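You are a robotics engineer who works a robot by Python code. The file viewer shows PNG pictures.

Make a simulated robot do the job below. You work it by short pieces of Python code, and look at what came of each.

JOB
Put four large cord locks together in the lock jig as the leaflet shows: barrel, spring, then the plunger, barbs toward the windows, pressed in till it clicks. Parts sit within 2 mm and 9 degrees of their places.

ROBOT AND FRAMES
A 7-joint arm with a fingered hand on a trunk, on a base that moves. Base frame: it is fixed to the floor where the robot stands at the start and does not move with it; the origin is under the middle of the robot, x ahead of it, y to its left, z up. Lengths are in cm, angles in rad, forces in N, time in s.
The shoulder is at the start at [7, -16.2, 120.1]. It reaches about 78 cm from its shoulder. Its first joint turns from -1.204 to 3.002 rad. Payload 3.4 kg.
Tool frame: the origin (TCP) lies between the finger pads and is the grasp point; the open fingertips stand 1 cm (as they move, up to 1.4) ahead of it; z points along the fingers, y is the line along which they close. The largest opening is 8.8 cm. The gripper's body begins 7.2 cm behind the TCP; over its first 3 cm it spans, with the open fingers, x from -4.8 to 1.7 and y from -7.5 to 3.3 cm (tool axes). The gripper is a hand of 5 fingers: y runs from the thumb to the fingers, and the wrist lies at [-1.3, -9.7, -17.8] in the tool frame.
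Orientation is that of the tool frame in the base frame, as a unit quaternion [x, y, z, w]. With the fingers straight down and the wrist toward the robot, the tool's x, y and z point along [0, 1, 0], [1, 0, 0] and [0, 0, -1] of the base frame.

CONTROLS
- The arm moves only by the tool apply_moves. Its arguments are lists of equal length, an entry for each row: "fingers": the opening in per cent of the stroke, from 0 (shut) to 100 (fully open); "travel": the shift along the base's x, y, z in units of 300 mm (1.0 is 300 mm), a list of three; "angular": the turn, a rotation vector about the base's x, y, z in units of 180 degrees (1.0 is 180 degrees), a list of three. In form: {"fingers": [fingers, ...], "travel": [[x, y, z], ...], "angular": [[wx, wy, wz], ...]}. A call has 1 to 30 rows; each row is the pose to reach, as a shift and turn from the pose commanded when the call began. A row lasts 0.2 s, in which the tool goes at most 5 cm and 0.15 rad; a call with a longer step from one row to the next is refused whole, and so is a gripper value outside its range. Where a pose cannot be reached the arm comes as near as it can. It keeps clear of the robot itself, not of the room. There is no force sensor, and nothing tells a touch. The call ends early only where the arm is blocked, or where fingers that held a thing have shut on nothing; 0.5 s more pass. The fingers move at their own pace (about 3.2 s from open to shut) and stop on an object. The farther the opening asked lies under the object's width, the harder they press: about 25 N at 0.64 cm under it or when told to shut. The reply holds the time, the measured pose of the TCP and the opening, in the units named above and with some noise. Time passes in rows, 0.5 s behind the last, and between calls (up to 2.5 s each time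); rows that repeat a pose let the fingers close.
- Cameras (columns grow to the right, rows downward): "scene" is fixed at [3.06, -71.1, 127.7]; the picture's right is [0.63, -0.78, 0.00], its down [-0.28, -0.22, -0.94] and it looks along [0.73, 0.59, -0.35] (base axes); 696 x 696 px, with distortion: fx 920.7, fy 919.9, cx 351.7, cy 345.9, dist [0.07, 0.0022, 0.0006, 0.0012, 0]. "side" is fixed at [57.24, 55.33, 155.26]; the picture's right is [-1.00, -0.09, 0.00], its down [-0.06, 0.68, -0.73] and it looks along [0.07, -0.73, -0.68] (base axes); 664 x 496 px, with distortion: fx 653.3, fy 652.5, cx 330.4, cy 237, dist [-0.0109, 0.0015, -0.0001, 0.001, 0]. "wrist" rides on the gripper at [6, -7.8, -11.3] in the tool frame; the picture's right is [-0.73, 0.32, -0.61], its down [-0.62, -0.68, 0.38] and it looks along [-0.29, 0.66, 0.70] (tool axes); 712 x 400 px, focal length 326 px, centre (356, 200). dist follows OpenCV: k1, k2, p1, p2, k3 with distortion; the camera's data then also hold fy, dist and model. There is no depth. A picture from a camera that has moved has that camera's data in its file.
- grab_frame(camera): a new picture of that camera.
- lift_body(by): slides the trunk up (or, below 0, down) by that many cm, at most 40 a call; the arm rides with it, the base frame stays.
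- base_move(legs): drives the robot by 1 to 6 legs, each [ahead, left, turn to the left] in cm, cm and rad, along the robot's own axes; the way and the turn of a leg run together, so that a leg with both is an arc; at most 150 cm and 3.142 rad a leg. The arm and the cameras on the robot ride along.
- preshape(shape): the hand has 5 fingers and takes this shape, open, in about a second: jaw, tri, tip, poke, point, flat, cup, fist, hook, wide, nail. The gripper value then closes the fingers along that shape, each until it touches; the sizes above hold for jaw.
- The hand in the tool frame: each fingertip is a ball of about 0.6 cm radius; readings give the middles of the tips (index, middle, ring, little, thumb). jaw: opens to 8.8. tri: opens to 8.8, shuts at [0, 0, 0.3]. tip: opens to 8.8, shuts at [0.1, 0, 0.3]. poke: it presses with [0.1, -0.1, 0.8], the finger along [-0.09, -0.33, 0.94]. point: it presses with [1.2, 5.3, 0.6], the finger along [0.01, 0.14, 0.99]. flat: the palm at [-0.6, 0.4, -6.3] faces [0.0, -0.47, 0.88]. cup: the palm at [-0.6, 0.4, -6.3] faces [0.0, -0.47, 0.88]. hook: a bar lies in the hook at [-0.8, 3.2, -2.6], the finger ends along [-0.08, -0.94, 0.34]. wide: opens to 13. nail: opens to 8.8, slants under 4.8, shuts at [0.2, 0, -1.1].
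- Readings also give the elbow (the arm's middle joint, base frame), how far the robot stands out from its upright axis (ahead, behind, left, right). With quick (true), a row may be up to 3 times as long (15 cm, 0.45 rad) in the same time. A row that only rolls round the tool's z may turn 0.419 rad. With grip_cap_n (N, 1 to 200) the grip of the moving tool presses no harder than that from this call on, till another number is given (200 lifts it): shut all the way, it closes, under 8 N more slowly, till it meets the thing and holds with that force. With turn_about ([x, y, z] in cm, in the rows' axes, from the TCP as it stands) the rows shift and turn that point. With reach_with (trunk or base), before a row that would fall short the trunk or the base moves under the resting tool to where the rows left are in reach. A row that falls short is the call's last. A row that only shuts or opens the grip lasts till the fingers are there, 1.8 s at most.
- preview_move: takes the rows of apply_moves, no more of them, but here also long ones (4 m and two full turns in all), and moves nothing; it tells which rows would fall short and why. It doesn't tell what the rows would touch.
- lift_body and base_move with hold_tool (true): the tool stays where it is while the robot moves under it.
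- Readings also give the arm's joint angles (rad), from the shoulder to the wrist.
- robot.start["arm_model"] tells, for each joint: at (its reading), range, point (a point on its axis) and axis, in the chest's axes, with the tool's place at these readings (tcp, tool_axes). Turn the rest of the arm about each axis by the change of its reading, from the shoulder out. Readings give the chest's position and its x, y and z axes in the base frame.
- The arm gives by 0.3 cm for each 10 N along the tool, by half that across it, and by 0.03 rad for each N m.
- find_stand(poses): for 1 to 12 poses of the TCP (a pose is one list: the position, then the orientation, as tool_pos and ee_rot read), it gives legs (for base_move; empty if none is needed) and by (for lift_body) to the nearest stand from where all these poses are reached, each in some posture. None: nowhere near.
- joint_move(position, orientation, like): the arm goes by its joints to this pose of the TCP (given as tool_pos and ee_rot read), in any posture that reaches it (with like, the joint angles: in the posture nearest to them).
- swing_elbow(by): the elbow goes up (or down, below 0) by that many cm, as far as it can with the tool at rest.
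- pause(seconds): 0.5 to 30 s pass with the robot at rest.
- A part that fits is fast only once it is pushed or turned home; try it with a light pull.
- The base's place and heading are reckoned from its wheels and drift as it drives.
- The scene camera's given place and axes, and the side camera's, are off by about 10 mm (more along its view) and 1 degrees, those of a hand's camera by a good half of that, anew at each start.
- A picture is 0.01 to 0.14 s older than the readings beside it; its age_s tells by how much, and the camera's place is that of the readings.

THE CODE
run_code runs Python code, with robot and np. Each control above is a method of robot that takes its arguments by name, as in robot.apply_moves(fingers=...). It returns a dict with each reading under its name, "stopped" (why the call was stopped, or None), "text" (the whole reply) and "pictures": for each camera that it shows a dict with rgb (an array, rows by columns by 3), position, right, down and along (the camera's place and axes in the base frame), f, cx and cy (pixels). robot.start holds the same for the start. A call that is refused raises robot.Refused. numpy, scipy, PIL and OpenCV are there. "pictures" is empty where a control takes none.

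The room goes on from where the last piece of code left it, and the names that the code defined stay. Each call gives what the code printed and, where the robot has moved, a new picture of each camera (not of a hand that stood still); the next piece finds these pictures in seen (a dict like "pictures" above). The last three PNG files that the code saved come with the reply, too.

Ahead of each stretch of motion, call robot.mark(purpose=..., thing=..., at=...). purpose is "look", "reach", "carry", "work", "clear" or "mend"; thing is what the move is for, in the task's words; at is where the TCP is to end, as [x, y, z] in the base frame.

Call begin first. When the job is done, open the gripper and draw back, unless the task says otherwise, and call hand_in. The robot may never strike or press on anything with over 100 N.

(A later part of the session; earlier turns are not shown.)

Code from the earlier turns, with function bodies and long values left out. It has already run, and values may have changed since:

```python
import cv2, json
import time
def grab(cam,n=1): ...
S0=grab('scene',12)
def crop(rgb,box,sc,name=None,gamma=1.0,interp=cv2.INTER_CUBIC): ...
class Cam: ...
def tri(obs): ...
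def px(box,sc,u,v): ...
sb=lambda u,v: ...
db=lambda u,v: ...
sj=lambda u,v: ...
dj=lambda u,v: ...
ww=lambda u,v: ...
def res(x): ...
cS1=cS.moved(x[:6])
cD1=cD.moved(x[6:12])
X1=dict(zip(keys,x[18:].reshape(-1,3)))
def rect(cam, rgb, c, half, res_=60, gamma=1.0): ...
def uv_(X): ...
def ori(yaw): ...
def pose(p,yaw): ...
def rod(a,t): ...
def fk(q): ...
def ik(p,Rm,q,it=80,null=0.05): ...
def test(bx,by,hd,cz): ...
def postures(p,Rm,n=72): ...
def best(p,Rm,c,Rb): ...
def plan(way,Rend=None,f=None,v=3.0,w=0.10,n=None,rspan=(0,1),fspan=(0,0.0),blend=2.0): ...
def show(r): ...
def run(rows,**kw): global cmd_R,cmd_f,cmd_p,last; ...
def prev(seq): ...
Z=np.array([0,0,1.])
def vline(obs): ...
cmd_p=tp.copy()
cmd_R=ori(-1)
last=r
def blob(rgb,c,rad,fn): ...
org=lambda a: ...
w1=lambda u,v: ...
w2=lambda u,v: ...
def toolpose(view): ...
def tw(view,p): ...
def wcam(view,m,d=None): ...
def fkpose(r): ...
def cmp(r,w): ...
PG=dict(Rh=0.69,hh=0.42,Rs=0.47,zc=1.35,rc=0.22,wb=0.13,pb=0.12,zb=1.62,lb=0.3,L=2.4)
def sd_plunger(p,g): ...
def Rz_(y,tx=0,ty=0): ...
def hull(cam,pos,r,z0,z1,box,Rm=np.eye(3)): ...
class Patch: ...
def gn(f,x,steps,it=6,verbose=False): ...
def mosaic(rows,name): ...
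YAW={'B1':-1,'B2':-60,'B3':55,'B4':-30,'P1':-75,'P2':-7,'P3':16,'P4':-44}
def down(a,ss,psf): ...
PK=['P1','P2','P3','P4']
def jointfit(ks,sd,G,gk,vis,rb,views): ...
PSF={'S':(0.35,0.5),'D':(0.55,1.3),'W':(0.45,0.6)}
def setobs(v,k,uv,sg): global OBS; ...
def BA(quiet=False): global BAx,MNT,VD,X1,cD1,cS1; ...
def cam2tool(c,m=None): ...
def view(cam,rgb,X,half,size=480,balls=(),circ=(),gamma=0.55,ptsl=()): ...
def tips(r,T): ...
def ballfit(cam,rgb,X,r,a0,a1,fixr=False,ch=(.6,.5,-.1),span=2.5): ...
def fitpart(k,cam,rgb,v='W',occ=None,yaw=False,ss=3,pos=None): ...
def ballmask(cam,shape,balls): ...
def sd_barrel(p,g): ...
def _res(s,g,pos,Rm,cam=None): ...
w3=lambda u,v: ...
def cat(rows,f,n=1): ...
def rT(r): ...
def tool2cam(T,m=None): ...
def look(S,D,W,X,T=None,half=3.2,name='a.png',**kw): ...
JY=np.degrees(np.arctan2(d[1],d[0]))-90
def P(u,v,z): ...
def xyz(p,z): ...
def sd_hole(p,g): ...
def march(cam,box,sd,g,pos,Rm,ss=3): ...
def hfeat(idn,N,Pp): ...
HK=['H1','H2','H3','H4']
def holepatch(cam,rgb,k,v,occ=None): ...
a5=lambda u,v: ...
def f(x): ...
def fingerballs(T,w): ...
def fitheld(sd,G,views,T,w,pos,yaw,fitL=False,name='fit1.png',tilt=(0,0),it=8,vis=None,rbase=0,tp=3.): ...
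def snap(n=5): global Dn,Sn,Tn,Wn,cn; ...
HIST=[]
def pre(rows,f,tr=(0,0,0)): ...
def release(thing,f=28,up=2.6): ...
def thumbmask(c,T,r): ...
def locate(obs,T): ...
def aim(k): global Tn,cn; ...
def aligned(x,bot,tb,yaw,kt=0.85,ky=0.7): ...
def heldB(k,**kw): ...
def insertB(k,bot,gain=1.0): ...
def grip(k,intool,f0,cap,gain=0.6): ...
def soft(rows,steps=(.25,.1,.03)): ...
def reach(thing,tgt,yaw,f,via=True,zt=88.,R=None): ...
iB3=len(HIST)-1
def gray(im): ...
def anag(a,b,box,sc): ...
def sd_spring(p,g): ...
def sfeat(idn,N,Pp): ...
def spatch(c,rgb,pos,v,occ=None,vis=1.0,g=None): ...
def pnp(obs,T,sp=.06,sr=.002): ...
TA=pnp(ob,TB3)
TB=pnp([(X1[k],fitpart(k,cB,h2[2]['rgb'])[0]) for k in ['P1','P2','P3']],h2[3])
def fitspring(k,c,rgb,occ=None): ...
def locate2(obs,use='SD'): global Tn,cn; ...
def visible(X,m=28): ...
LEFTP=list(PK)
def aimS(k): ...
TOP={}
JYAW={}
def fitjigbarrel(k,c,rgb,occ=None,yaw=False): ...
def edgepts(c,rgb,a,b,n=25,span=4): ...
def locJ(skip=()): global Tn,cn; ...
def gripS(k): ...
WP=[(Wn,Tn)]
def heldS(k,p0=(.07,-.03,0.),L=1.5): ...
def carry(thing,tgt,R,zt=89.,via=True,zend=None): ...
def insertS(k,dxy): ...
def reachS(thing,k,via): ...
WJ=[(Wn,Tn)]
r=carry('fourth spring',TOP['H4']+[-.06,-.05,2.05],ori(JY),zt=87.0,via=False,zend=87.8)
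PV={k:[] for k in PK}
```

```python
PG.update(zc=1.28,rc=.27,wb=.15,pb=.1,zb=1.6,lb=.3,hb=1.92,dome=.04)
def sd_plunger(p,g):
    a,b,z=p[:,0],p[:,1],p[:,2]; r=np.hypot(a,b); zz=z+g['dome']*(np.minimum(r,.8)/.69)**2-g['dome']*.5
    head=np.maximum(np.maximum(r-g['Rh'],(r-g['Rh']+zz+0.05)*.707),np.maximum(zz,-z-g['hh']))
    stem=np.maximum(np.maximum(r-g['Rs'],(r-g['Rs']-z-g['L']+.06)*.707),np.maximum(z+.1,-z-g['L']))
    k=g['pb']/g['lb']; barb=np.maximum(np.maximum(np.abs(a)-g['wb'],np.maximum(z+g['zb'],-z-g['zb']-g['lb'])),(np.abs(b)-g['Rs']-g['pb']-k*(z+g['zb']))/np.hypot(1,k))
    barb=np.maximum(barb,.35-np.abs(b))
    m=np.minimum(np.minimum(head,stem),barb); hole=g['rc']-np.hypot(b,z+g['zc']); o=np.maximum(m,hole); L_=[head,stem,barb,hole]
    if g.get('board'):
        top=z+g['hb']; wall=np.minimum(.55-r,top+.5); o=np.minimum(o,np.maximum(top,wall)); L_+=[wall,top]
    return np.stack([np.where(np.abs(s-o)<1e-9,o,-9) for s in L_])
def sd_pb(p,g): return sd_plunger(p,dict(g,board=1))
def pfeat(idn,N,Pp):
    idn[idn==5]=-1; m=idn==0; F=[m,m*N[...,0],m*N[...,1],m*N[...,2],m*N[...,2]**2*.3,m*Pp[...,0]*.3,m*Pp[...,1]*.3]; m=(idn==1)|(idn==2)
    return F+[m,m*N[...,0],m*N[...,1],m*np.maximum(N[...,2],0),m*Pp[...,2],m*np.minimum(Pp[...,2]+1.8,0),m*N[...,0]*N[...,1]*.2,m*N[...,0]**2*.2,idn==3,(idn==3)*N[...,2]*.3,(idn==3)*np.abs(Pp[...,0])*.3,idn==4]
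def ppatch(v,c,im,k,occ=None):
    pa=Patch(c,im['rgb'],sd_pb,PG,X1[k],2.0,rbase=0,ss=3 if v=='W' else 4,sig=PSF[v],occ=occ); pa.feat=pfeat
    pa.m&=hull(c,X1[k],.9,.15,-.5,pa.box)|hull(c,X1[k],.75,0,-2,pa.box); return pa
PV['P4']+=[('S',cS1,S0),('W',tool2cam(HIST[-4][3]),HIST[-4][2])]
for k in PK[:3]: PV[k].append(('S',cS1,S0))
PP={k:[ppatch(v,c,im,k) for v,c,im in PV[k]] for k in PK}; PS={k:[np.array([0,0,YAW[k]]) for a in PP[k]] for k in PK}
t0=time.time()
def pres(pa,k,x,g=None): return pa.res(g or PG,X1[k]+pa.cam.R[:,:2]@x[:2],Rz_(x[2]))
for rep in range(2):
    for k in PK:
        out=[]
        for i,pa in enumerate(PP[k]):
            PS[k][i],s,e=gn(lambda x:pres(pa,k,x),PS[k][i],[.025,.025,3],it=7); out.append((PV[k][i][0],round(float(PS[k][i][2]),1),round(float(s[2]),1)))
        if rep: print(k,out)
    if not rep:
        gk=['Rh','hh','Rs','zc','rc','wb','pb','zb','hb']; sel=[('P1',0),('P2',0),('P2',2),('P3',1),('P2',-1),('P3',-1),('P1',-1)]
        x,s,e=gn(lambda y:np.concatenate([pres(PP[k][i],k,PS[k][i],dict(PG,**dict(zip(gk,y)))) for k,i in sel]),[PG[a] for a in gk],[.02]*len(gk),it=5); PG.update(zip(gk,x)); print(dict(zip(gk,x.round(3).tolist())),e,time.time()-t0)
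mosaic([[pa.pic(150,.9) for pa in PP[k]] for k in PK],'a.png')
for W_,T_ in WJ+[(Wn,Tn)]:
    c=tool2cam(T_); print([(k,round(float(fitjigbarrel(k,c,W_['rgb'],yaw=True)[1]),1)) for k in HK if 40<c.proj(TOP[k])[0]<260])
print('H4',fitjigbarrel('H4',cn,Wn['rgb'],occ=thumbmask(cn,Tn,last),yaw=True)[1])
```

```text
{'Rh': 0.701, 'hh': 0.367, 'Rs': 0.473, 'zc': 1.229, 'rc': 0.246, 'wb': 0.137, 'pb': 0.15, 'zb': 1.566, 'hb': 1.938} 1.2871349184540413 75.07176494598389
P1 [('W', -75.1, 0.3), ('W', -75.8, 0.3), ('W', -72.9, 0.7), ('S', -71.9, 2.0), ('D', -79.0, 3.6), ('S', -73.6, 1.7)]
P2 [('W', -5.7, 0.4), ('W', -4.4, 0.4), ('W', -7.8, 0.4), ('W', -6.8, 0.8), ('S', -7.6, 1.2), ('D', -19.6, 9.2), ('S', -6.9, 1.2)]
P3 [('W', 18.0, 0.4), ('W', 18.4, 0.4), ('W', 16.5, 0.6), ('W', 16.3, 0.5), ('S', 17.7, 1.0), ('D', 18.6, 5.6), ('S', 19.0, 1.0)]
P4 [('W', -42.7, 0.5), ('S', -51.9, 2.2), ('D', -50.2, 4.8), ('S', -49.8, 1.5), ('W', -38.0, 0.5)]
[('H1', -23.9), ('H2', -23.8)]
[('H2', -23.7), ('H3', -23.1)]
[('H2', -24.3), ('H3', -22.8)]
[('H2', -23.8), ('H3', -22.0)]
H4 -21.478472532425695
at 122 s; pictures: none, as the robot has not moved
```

```python
YAW.update(P1=-74.5,P2=-6.5,P3=17.5,P4=-47.); JYAW.update(H1=-24.,H2=-23.9,H3=-22.6,H4=-21.8); PG['L']=2.44; PG['pb']=.13
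def aimP(k,use='SD'):
    pa=ppatch('W',cn,Wn,k,occ=thumbmask(cn,Tn,last)); x,s,e=gn(lambda x:pres(pa,k,x),[0,0,YAW[k]],[.025,.025,3],it=9)
    uv=cn.proj(X1[k]+cn.R[:,:2]@x[:2]); mosaic([[pa.pic(300,.9)]],'fit0.png')
    locate2([(X1[k],uv,.35)]+[(X1[p],fitpart(p,cn,Wn['rgb'])[0],.4) for p in LEFTP if p!=k and visible(X1[p])],use)
    print(k,'yaw',x[2].round(1),'in tool',(Tn[1].T@(X1[k]-Tn[0])).round(2))
    look(Sn,Dn,Wn,X1[k]-.3*Z,Tn,half=2.6,name='a.png',circ=[(X1[k],.69)],balls=list(zip(tips(last,Tn),[.54,.58])))
def reachP(thing,k,zt=87.):
    r=reach(thing,X1[k]+[-.02,-.02,.75],YAW[k],28,via=False,zt=zt)
    if r: snap(5); aimP(k)
reachP('first plunger','P1')
```

```text
t 125.1 stop None pos [69.92, -25.25, 83.85] err [ 0.    0.09 -0.06] rerr [ 0.   0.  -0.1] gap 2.5 tips [0.08, 1.93, 0.34] [0.0, -1.93, 0.34] 
   q [1.621, 0.574, -2.339, 1.621, 1.115, -1.337, 2.562] elbow uv [ 61.1  -9.5 119.6] chest [19.56, -0.31, 119.99]
tool [ 69.93 -25.28  83.84] d [-0.01 -0.01  0.01] index [0.02 1.82 0.35] cmd-tool [-0.02 -0.06  0.07] res [-0.1 -0.2 -0.3  0.5 -7.3 -1.4  0.  -0.1]
P1 yaw -75.5 in tool [-0.01  0.04  0.68]
at 125 s; pictures: scene, wrist, side, fit0.png, a.png
```

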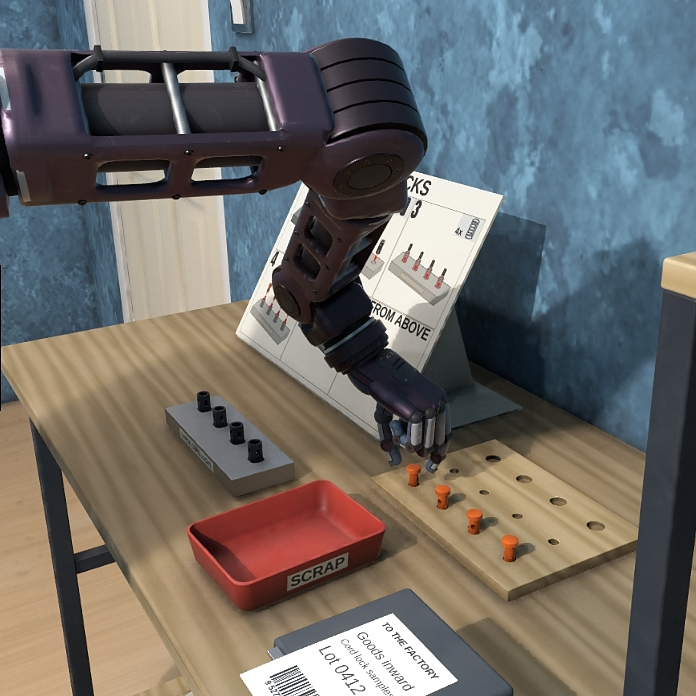

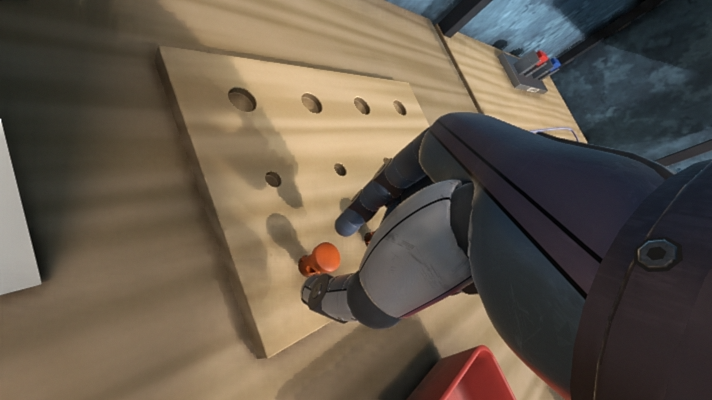

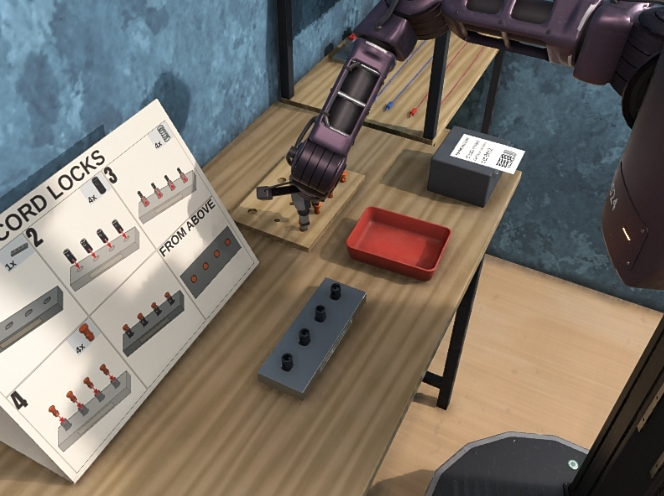

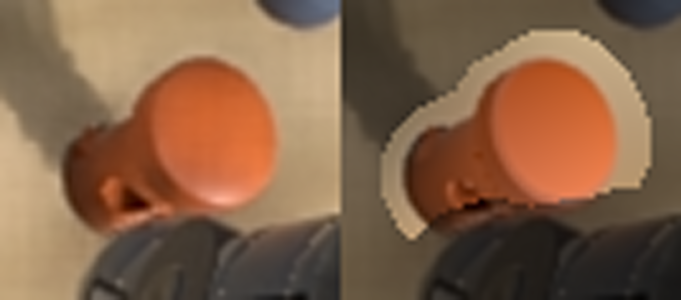

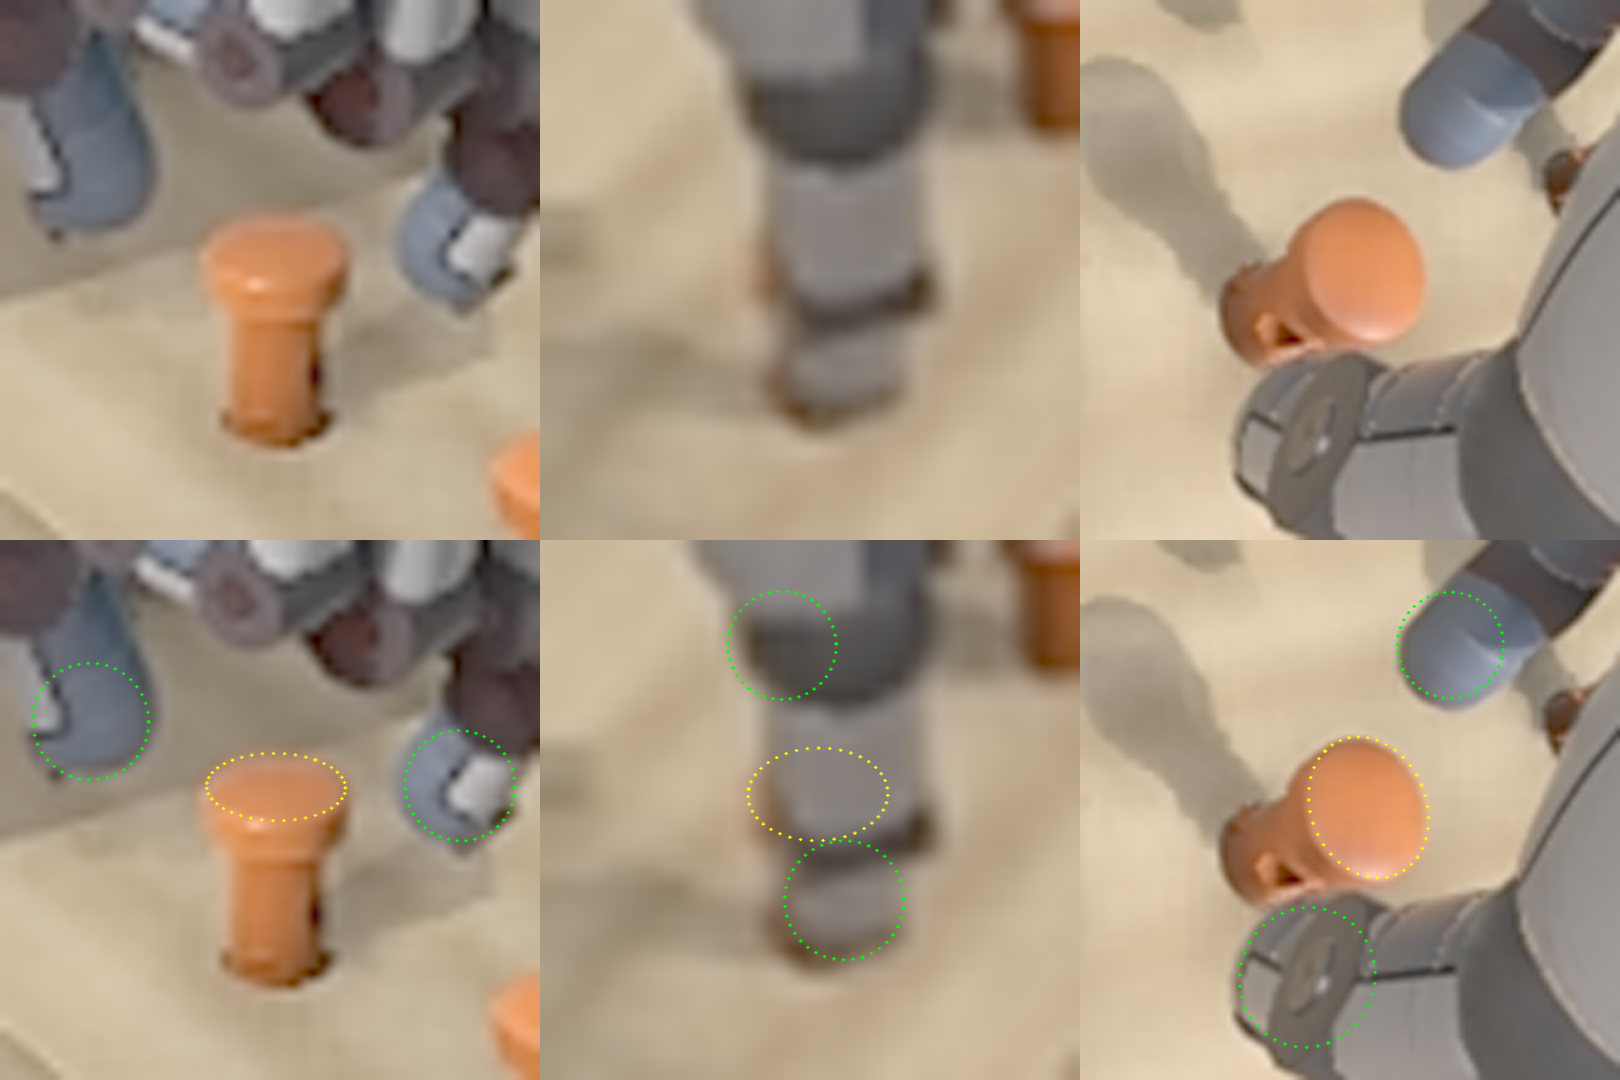

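```python
PIN=np.array([.04,-.02,.08])
def downP(k,use='SD'):
    tgt=X1[k]-cmd_R.apply(PIN)+.5*(cmd_p-Tn[0])
    run(plan([tgt],None,22,n=3)); snap(4); aimP(k,use)
downP('P1','S')
```

```text
t 126.2 stop None pos [69.85, -25.48, 83.47] err [-0.04 -0.1   0.2 ] rerr [ 0.02 -0.11 -0.1 ] gap 2.08 tips [-0.01, 1.55, 0.31] [-0.01, -1.57, 0.28] 
   q [1.606, 0.572, -2.339, 1.611, 1.107, -1.33, 2.564] elbow uv [ 61.2  -9.2 118.9] chest [19.56, -0.3, 119.99]
tool [ 69.86 -25.31  83.43] d [-0.02  0.15 -0.01] index [0.01 1.44 0.3 ] cmd-tool [ 0.03 -0.07 -0.15] res [-0.2  0.5 -0.5  2.9  0.2 -0.2]
P1 yaw -77.4 in tool [0.06 0.03 0.27]
at 126 s; pictures: scene, wrist, side, fit0.png, a.png
```

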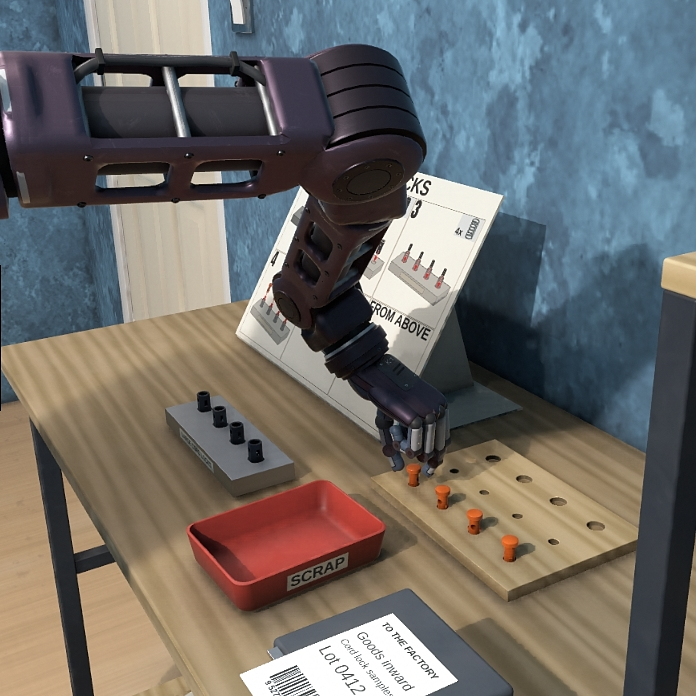

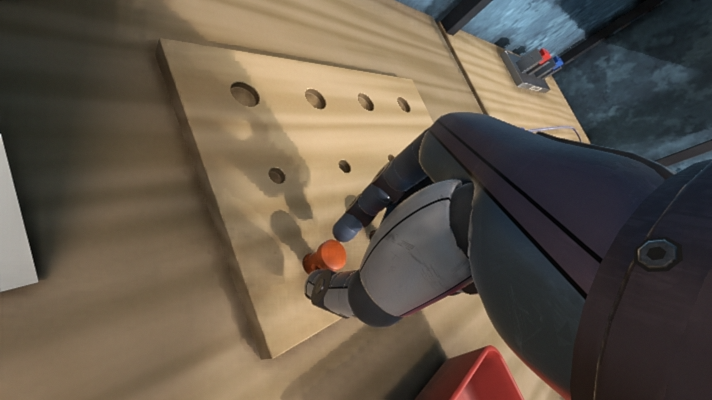

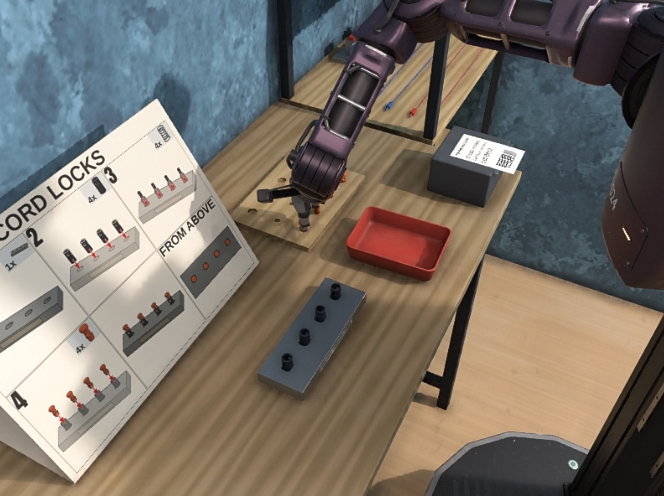

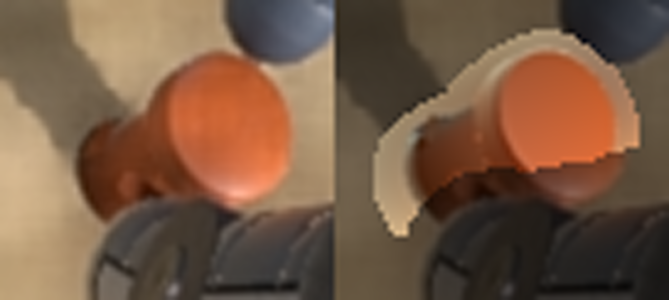

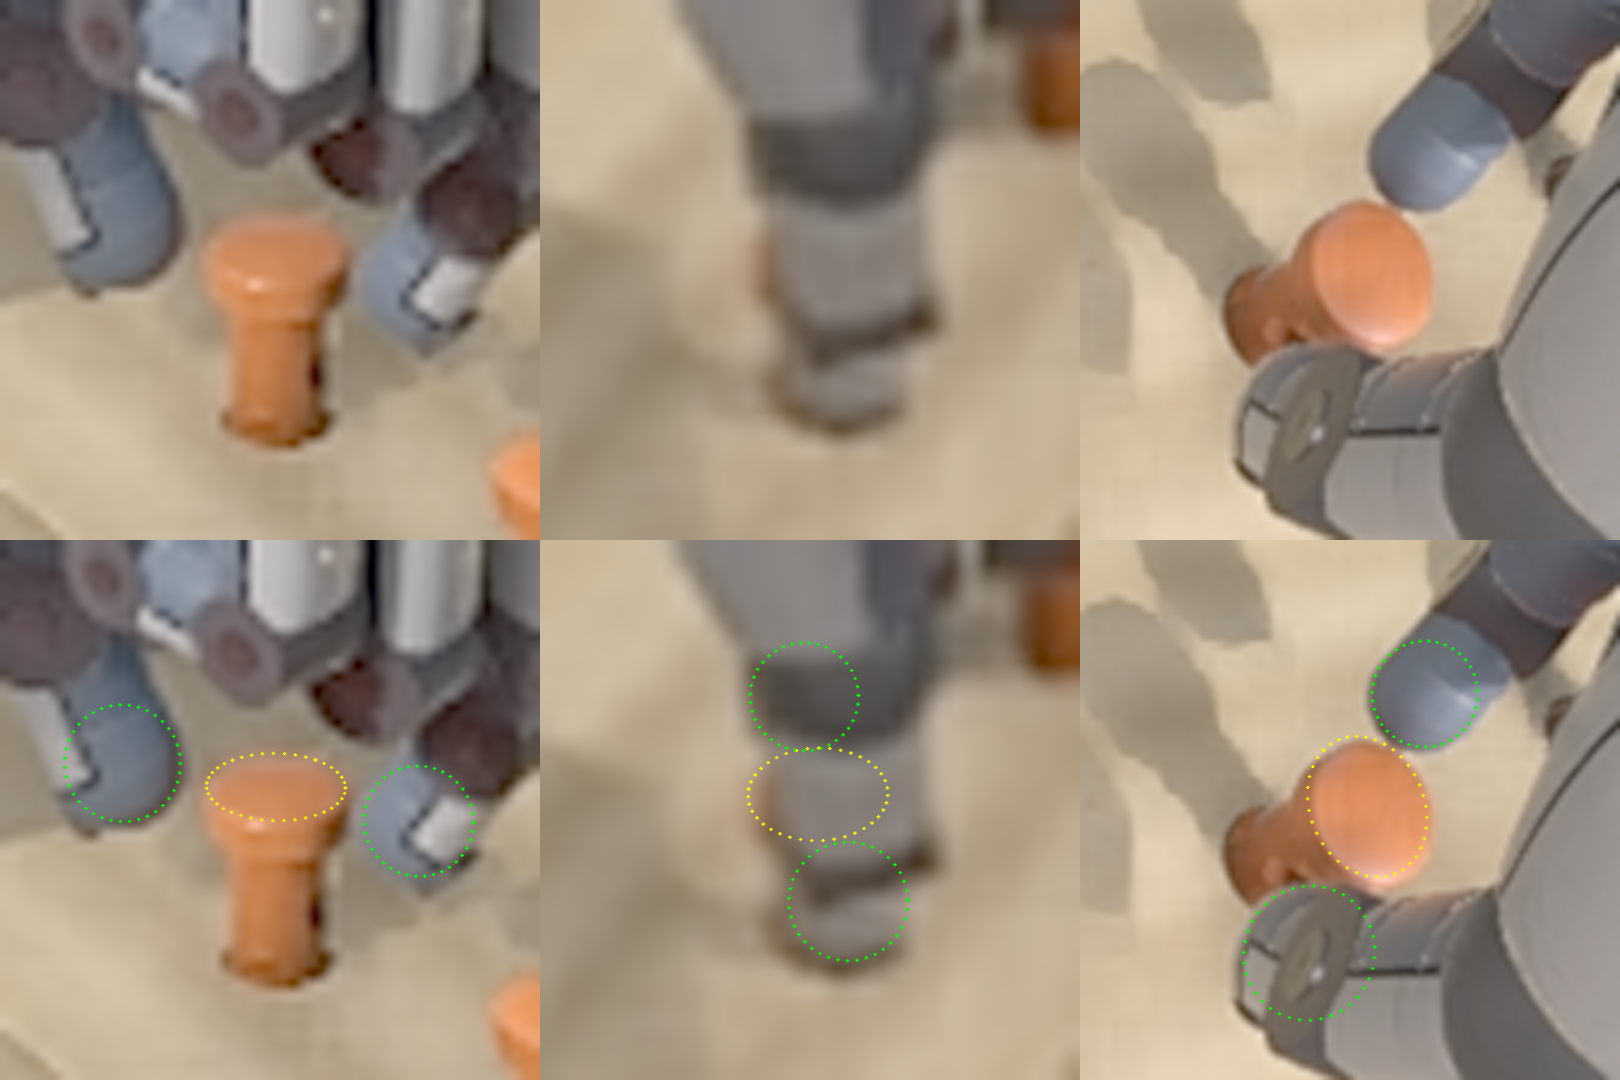

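```python
aimP('P1','S')
def closeP(k,cap=8):
    e=Tn[1].T@(X1[k]-Tn[0])-PIN; print('move',e.round(2))
    run(cat(plan([cmd_p+cmd_R.apply(e*[.7,.7,.9])],None,19,n=1),0),grip_cap_n=cap); snap(4)
    look(Sn,Dn,Wn,X1[k]-.5*Z,Tn,half=2.3,name='b.png')
closeP('P1')
```

```text
tool [ 69.91 -25.26  83.44] d [0.05 0.05 0.01] index [0.01 1.44 0.31] cmd-tool [-0.02 -0.13 -0.16] res [-0.2 -0.1  1.   1.3  0.1 -0. ]
P1 yaw -83.3 in tool [0.01 0.07 0.27]
move [-0.03  0.09  0.19]
t 127.6 stop None pos [69.94, -25.32, 83.19] err [0.05 0.13 0.09] rerr [ 0.02 -0.11 -0.1 ] gap 1.4 tips [0.07, 0.96, 0.26] [-0.08, -1.2, 0.23] 
   q [1.6, 0.571, -2.339, 1.604, 1.105, -1.326, 2.564] elbow uv [ 61.4  -9.  118.7] chest [19.56, -0.31, 119.99]
at 128 s; pictures: scene, wrist, side, fit0.png, a.png, b.png
```

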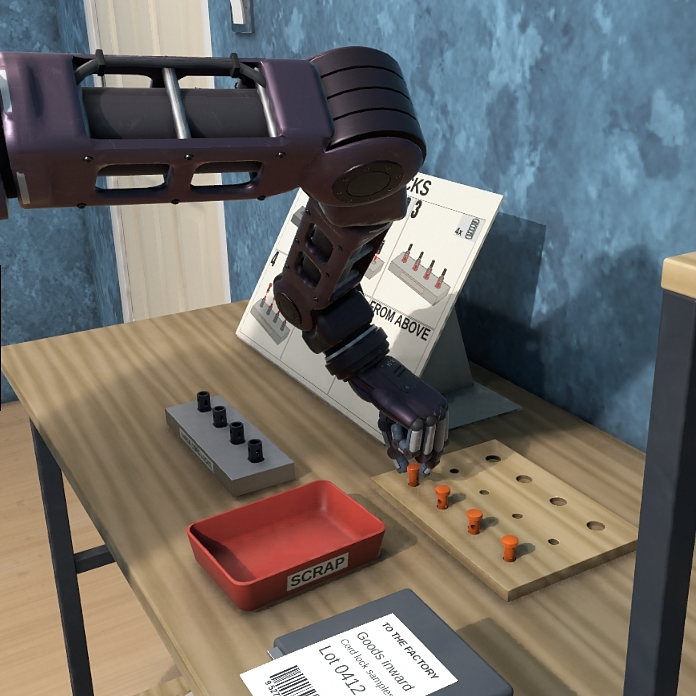

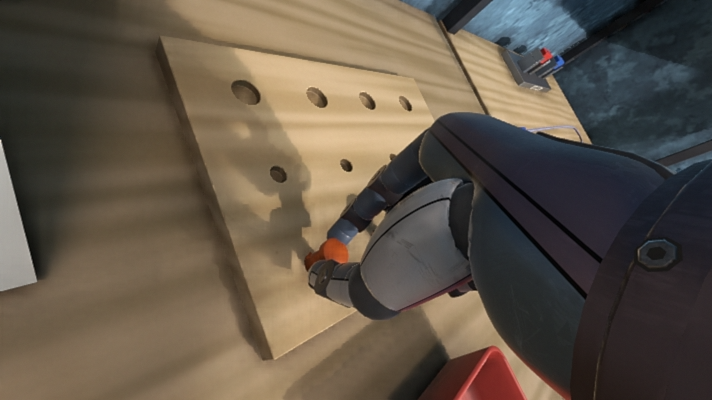

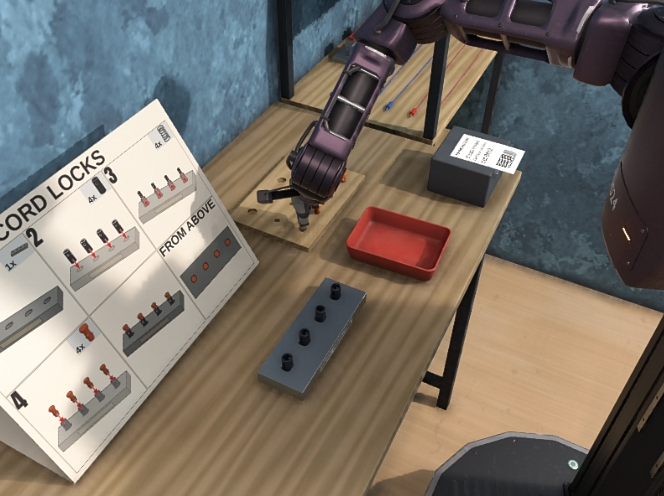

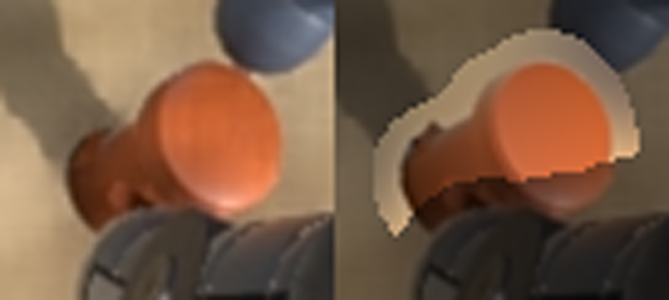

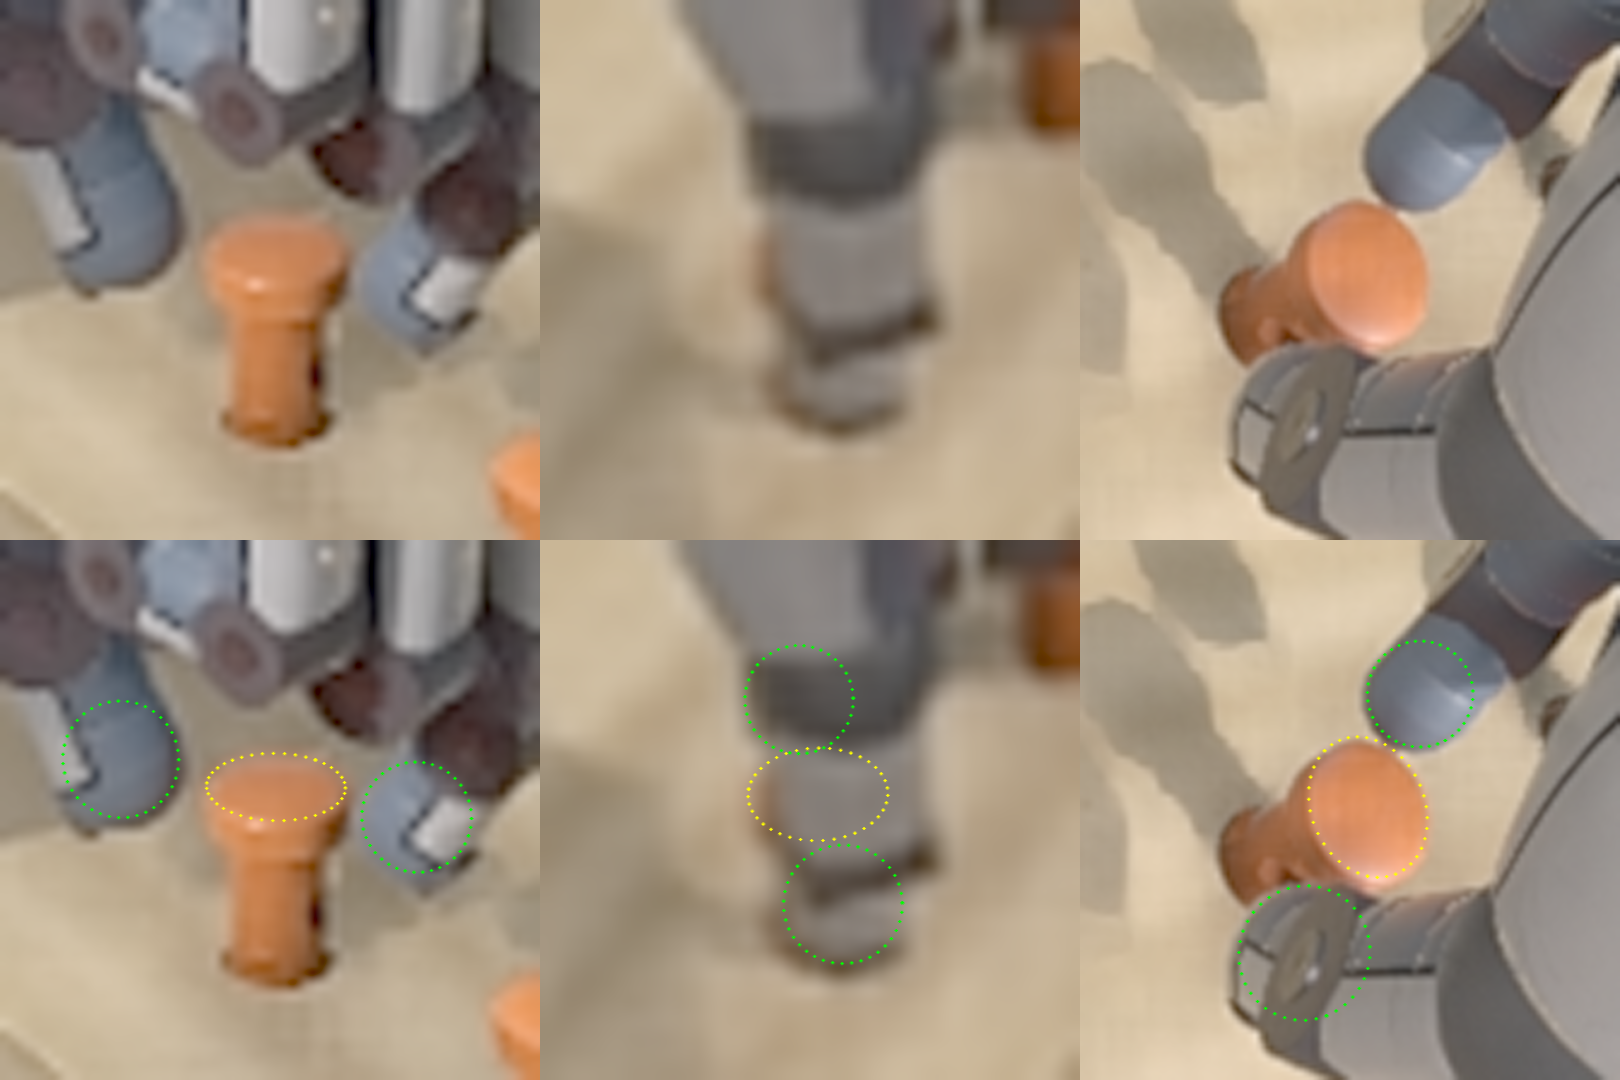

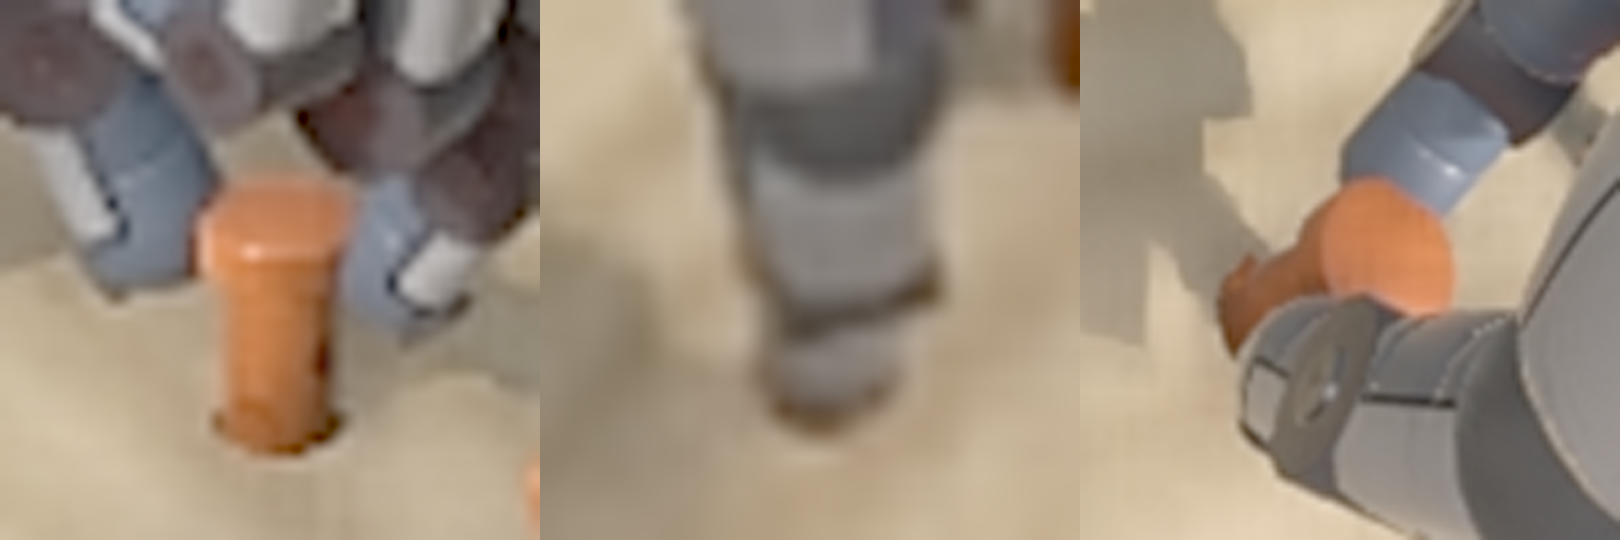

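```python
SBG,DBG=Sn,Dn; LEFTP.remove('P1')
def polymask(pts):
    m=np.zeros((400,712),np.uint8); cv2.fillPoly(m,[np.array(pts).round().astype(np.int32)],1); return m>0
def heldP(k,x0=None,fitL=False,tp=8.,fingers=True):
    x=np.r_[Tn[0]+Tn[1]@[.04,0,0],JYAW[k],0,0,PG['L']] if x0 is None else np.array(x0,float)
    for rep in range(2):
        ps=[]; Rm=Rz_(*x[3:6])
        for v,c,im,bg in [('S',cS1,Sn,SBG),('D',cD1,Dn,DBG),('W',cn,Wn,None)]:
            rgb=im['rgb']; H,Wd=rgb.shape[:2]; full=[0,0,Wd,H]; occ=np.zeros((H,Wd),bool)
            if fingers:
                fb=[(p,r-.1) for p,r in fingerballs(Tn,1.1)]; dd=(c.C-x[:3])*[1,1,0]; dd/=np.linalg.norm(dd)
                body=hull(c,x[:3],.68,0,-.35,full,Rm)|hull(c,x[:3],.47,0,-x[6],full,Rm)
                occ=ballmask(c,(H,Wd),[b for b in fb if (b[0]-x[:3])@dd>-.3]); back=ballmask(c,(H,Wd),[b for b in fb if (b[0]-x[:3])@dd<=-.3])
            pa=Patch(c,rgb,sd_pk,PG,x[:3],x[6]+.1,rbase=0,occ=occ,ss=4 if v!='W' else 3,sig=PSF[v],bg=None if bg is None else bg['rgb']); pa.feat=pfeat
            pa.m&=hull(c,x[:3],.95,.2,-.5,pa.box,Rm)|hull(c,x[:3],.8,0,-x[6]-.15,pa.box,Rm); b=pa.box
            if x[2]-x[6]<TOP[k][2]+.05: pa.m&=~(hull(c,TOP[k],1.0,0,-3,b)&~hull(c,TOP[k],.5,3,0.03,b))
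            sm=lambda m:cv2.GaussianBlur(m.astype(np.float32),(0,0),.7)
            if fingers: pa.poly.append(sm(back[b[1]:b[3],b[0]:b[2]]))
            if v=='W': pa.poly+=[sm(hull(c,TOP[k],.69,0,-2,b)),sm(hull(c,TOP[k],.48,0,-.01,b))]
            ps.append(pa)
        def f(y): return np.concatenate([pa.res(dict(PG,L=y[6] if fitL else x[6]),y[:3],Rz_(*y[3:6]))*w for pa,w in zip(ps,[1,1,.6])]+[y[4:6]/tp])
        n=6+fitL; y,s,e=gn(f,x[:n],[.03,.03,.03,3,1,1,.03][:n],it=8); x[:n]=y
    Rm=Rz_(*x[3:6]); bot=x[:3]-Rm[:,2]*x[6]; ys=[]
    for pa in ps:
        y,s,_=gn(lambda y:pa.res(dict(PG,L=x[6]),x[:3]+pa.cam.R[:,:2]@y[:2],Rz_(y[2],*x[4:6])),[0,0,x[3]],[.025,.025,3],it=8); ys.append((y.round(2).tolist(),round(float(s[2]),1)))
    mosaic([[pa.pic(330,.8) for pa in ps]],'fit1.png')
    print('top',x[:3].round(2),'yaw,tilt',x[3:6].round(1),'L',x[6].round(2),'bot-mouth',(bot-TOP[k]).round(2),'top in tool',(Tn[1].T@(x[:3]-Tn[0])).round(2),'rms',round(e,2),'\n per view',ys)
    return x,bot
def sd_pk(p,g): return sd_plunger(p,g)
r=carry('first plunger',TOP['H1']+[-.04,-.03,3.1],ori(JYAW['H1']),zt=88.,via=False,zend=89)
if r:
    snap(); locJ(); x,bot=heldP('H1',fitL=True)
    look(Sn,Dn,Wn,TOP['H1']+1.4*Z,Tn,half=2.5,name='a.png')
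```

```text
t 131.9 stop None pos [68.26, 3.49, 87.32] err [0.02 0.27 0.03] rerr [ 0.22 -0.13 -0.08] gap 1.27 tips [0.07, 0.96, 0.26] [-0.08, -1.2, 0.23] 
   q [1.655, 0.023, -2.236, 1.696, 0.995, -1.293, 2.344] elbow uv [ 58.6   7.6 121.3] chest [19.54, -0.12, 120.45]
locJ [68.3   3.3  87.31] d [ 0.04 -0.13 -0.01] cmd-tool [-0.06 -0.08 -0.01] res [-0.1 -0. ] edge 0.44
top [68.29  3.3  87.28] yaw,tilt [-29.4   1.2   0.7] L 2.39 bot-mouth [-0.02  0.1   0.7 ] top in tool [-0.   -0.02  0.03] rms 0.76 
 per view [([0.0, -0.0, -35.84], 3.8), ([0.06, -0.05, -21.27], 3.5), ([-0.0, -0.0, -28.6], 1.4)]
at 132 s; pictures: scene, wrist, side, fit1.png, a.png
```

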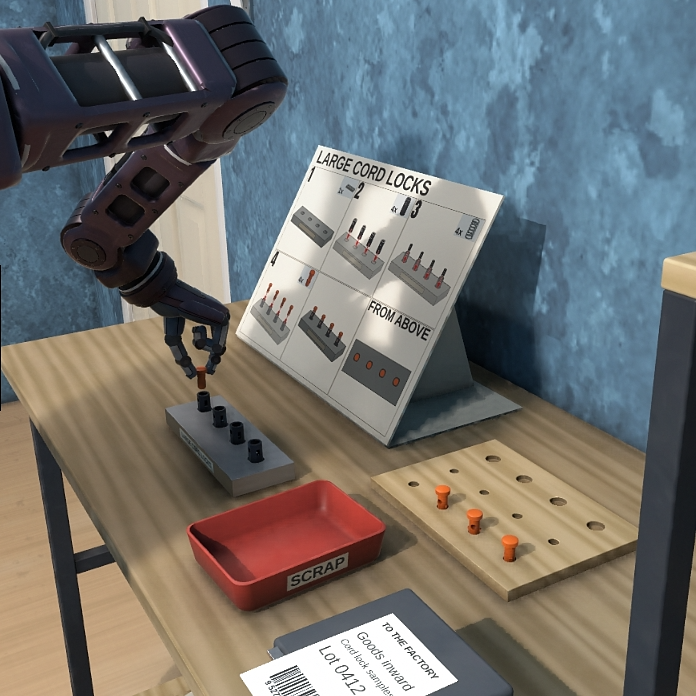

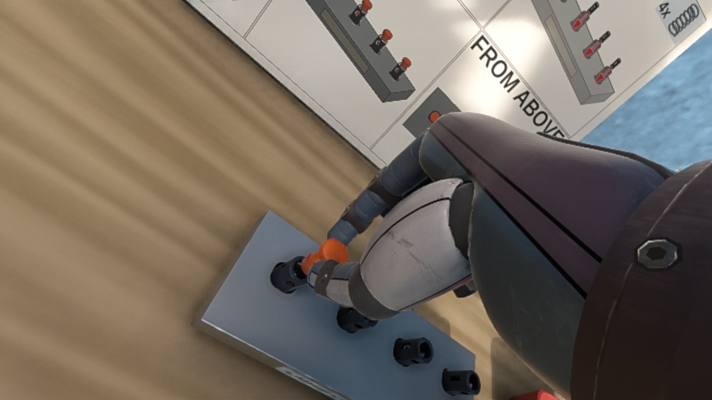

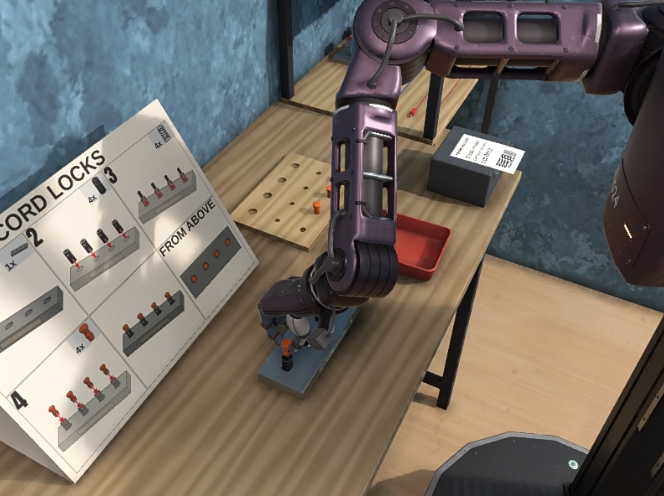

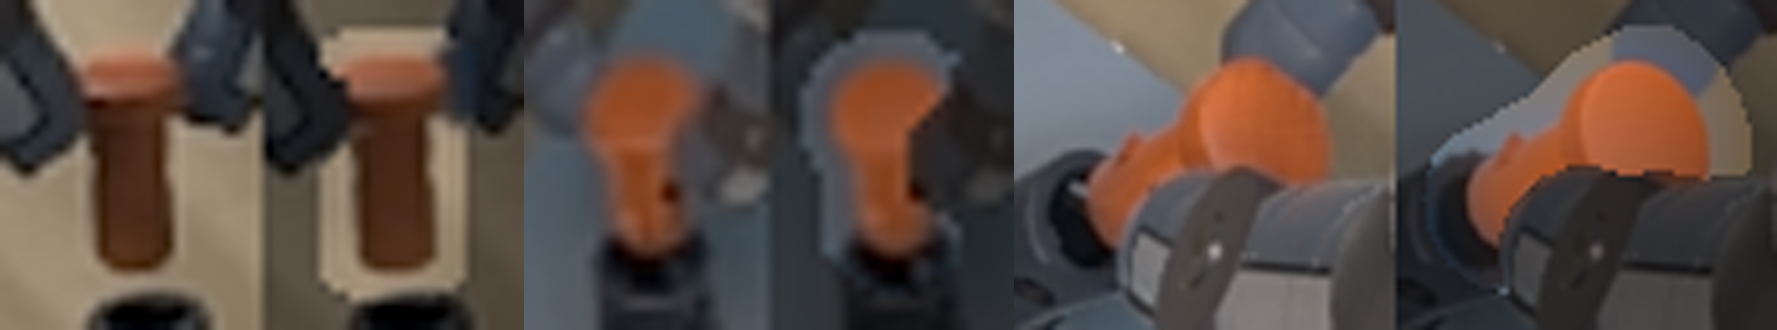

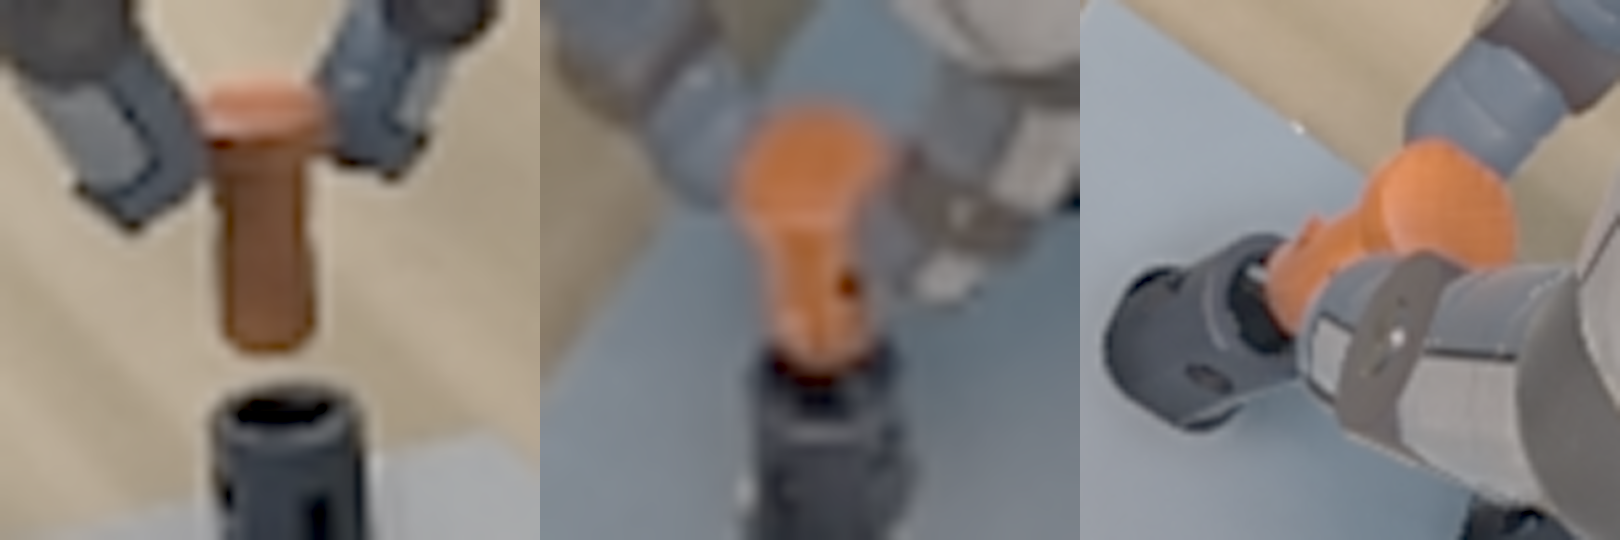

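```python
PG['L']=2.39
for h in HIST[-4:-1]:
    pa=ppatch('S',cS1,h[0],'P1'); y,s,e=gn(lambda y:pres(pa,'P1',y),[0,0,-75],[.025,.025,3],it=9); print(y.round(2),s[2].round(1))
def wire(top,Rm,g=PG):
    t=np.linspace(0,2*np.pi,24); L_=[]
    for sg in (1,-1):
        b=g['rc']*np.cos(t); L_.append(np.c_[sg*np.sqrt(g['Rs']**2-b*b),b,-g['zc']+g['rc']*np.sin(t)])
        for a in (-g['wb'],g['wb']): L_.append(np.array([[a,sg*(g['Rs']+g['pb']),-g['zb']],[a,sg*(g['Rs']-.02),-g['zb']],[a,sg*(g['Rs']-.02),-g['zb']-g['lb']]]))
    return np.vstack(L_)@Rm.T+top
def facing(c,top,Pts): d=(c.C-top)*[1,1,0]; return Pts[(Pts-top)@d>0]
h=HIST[-4]; c0=tool2cam((np.array([69.93,-25.28,83.84]),h[3][1]))
row=[view(c0,h[2]['rgb'],X1['P1']-1.3*Z,1.1,400,gamma=.9),view(c0,h[2]['rgb'],X1['P1']-1.3*Z,1.1,400,gamma=.9,balls=[(p,.001) for p in facing(c0,X1['P1'],wire(X1['P1'],Rz_(-75)))])]
row2=[view(cn,Wn['rgb'],x[:3]-1.3*Z,1.1,400,gamma=.9)]+[view(cn,Wn['rgb'],x[:3]-1.3*Z,1.1,400,gamma=.9,balls=[(p,.001) for p in facing(cn,x[:3],wire(x[:3],Rz_(y,*x[4:6])))]) for y in (-22,-29,-36)]
row3=[view(cD1,Dn['rgb'],x[:3]-1.3*Z,1.3,400,gamma=.9)]+[view(cD1,Dn['rgb'],x[:3]-1.3*Z,1.3,400,gamma=.9,balls=[(p,.001) for p in facing(cD1,x[:3],wire(x[:3]+cD1.R[:,:2]@[.06,-.05],Rz_(y,*x[4:6])))]) for y in (-22,-29,-36)]
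mosaic([row+[view(cS1,Sn['rgb']*2.2,x[:3]-1.3*Z,1.3,400,gamma=1.2)],row2,row3],'a.png')
```

```text
[  0.02   0.02 -71.34] 2.2
[  0.02   0.02 -73.88] 2.9
[  0.04   0.01 -79.88] 2.0
at 132 s; pictures: a.png
```

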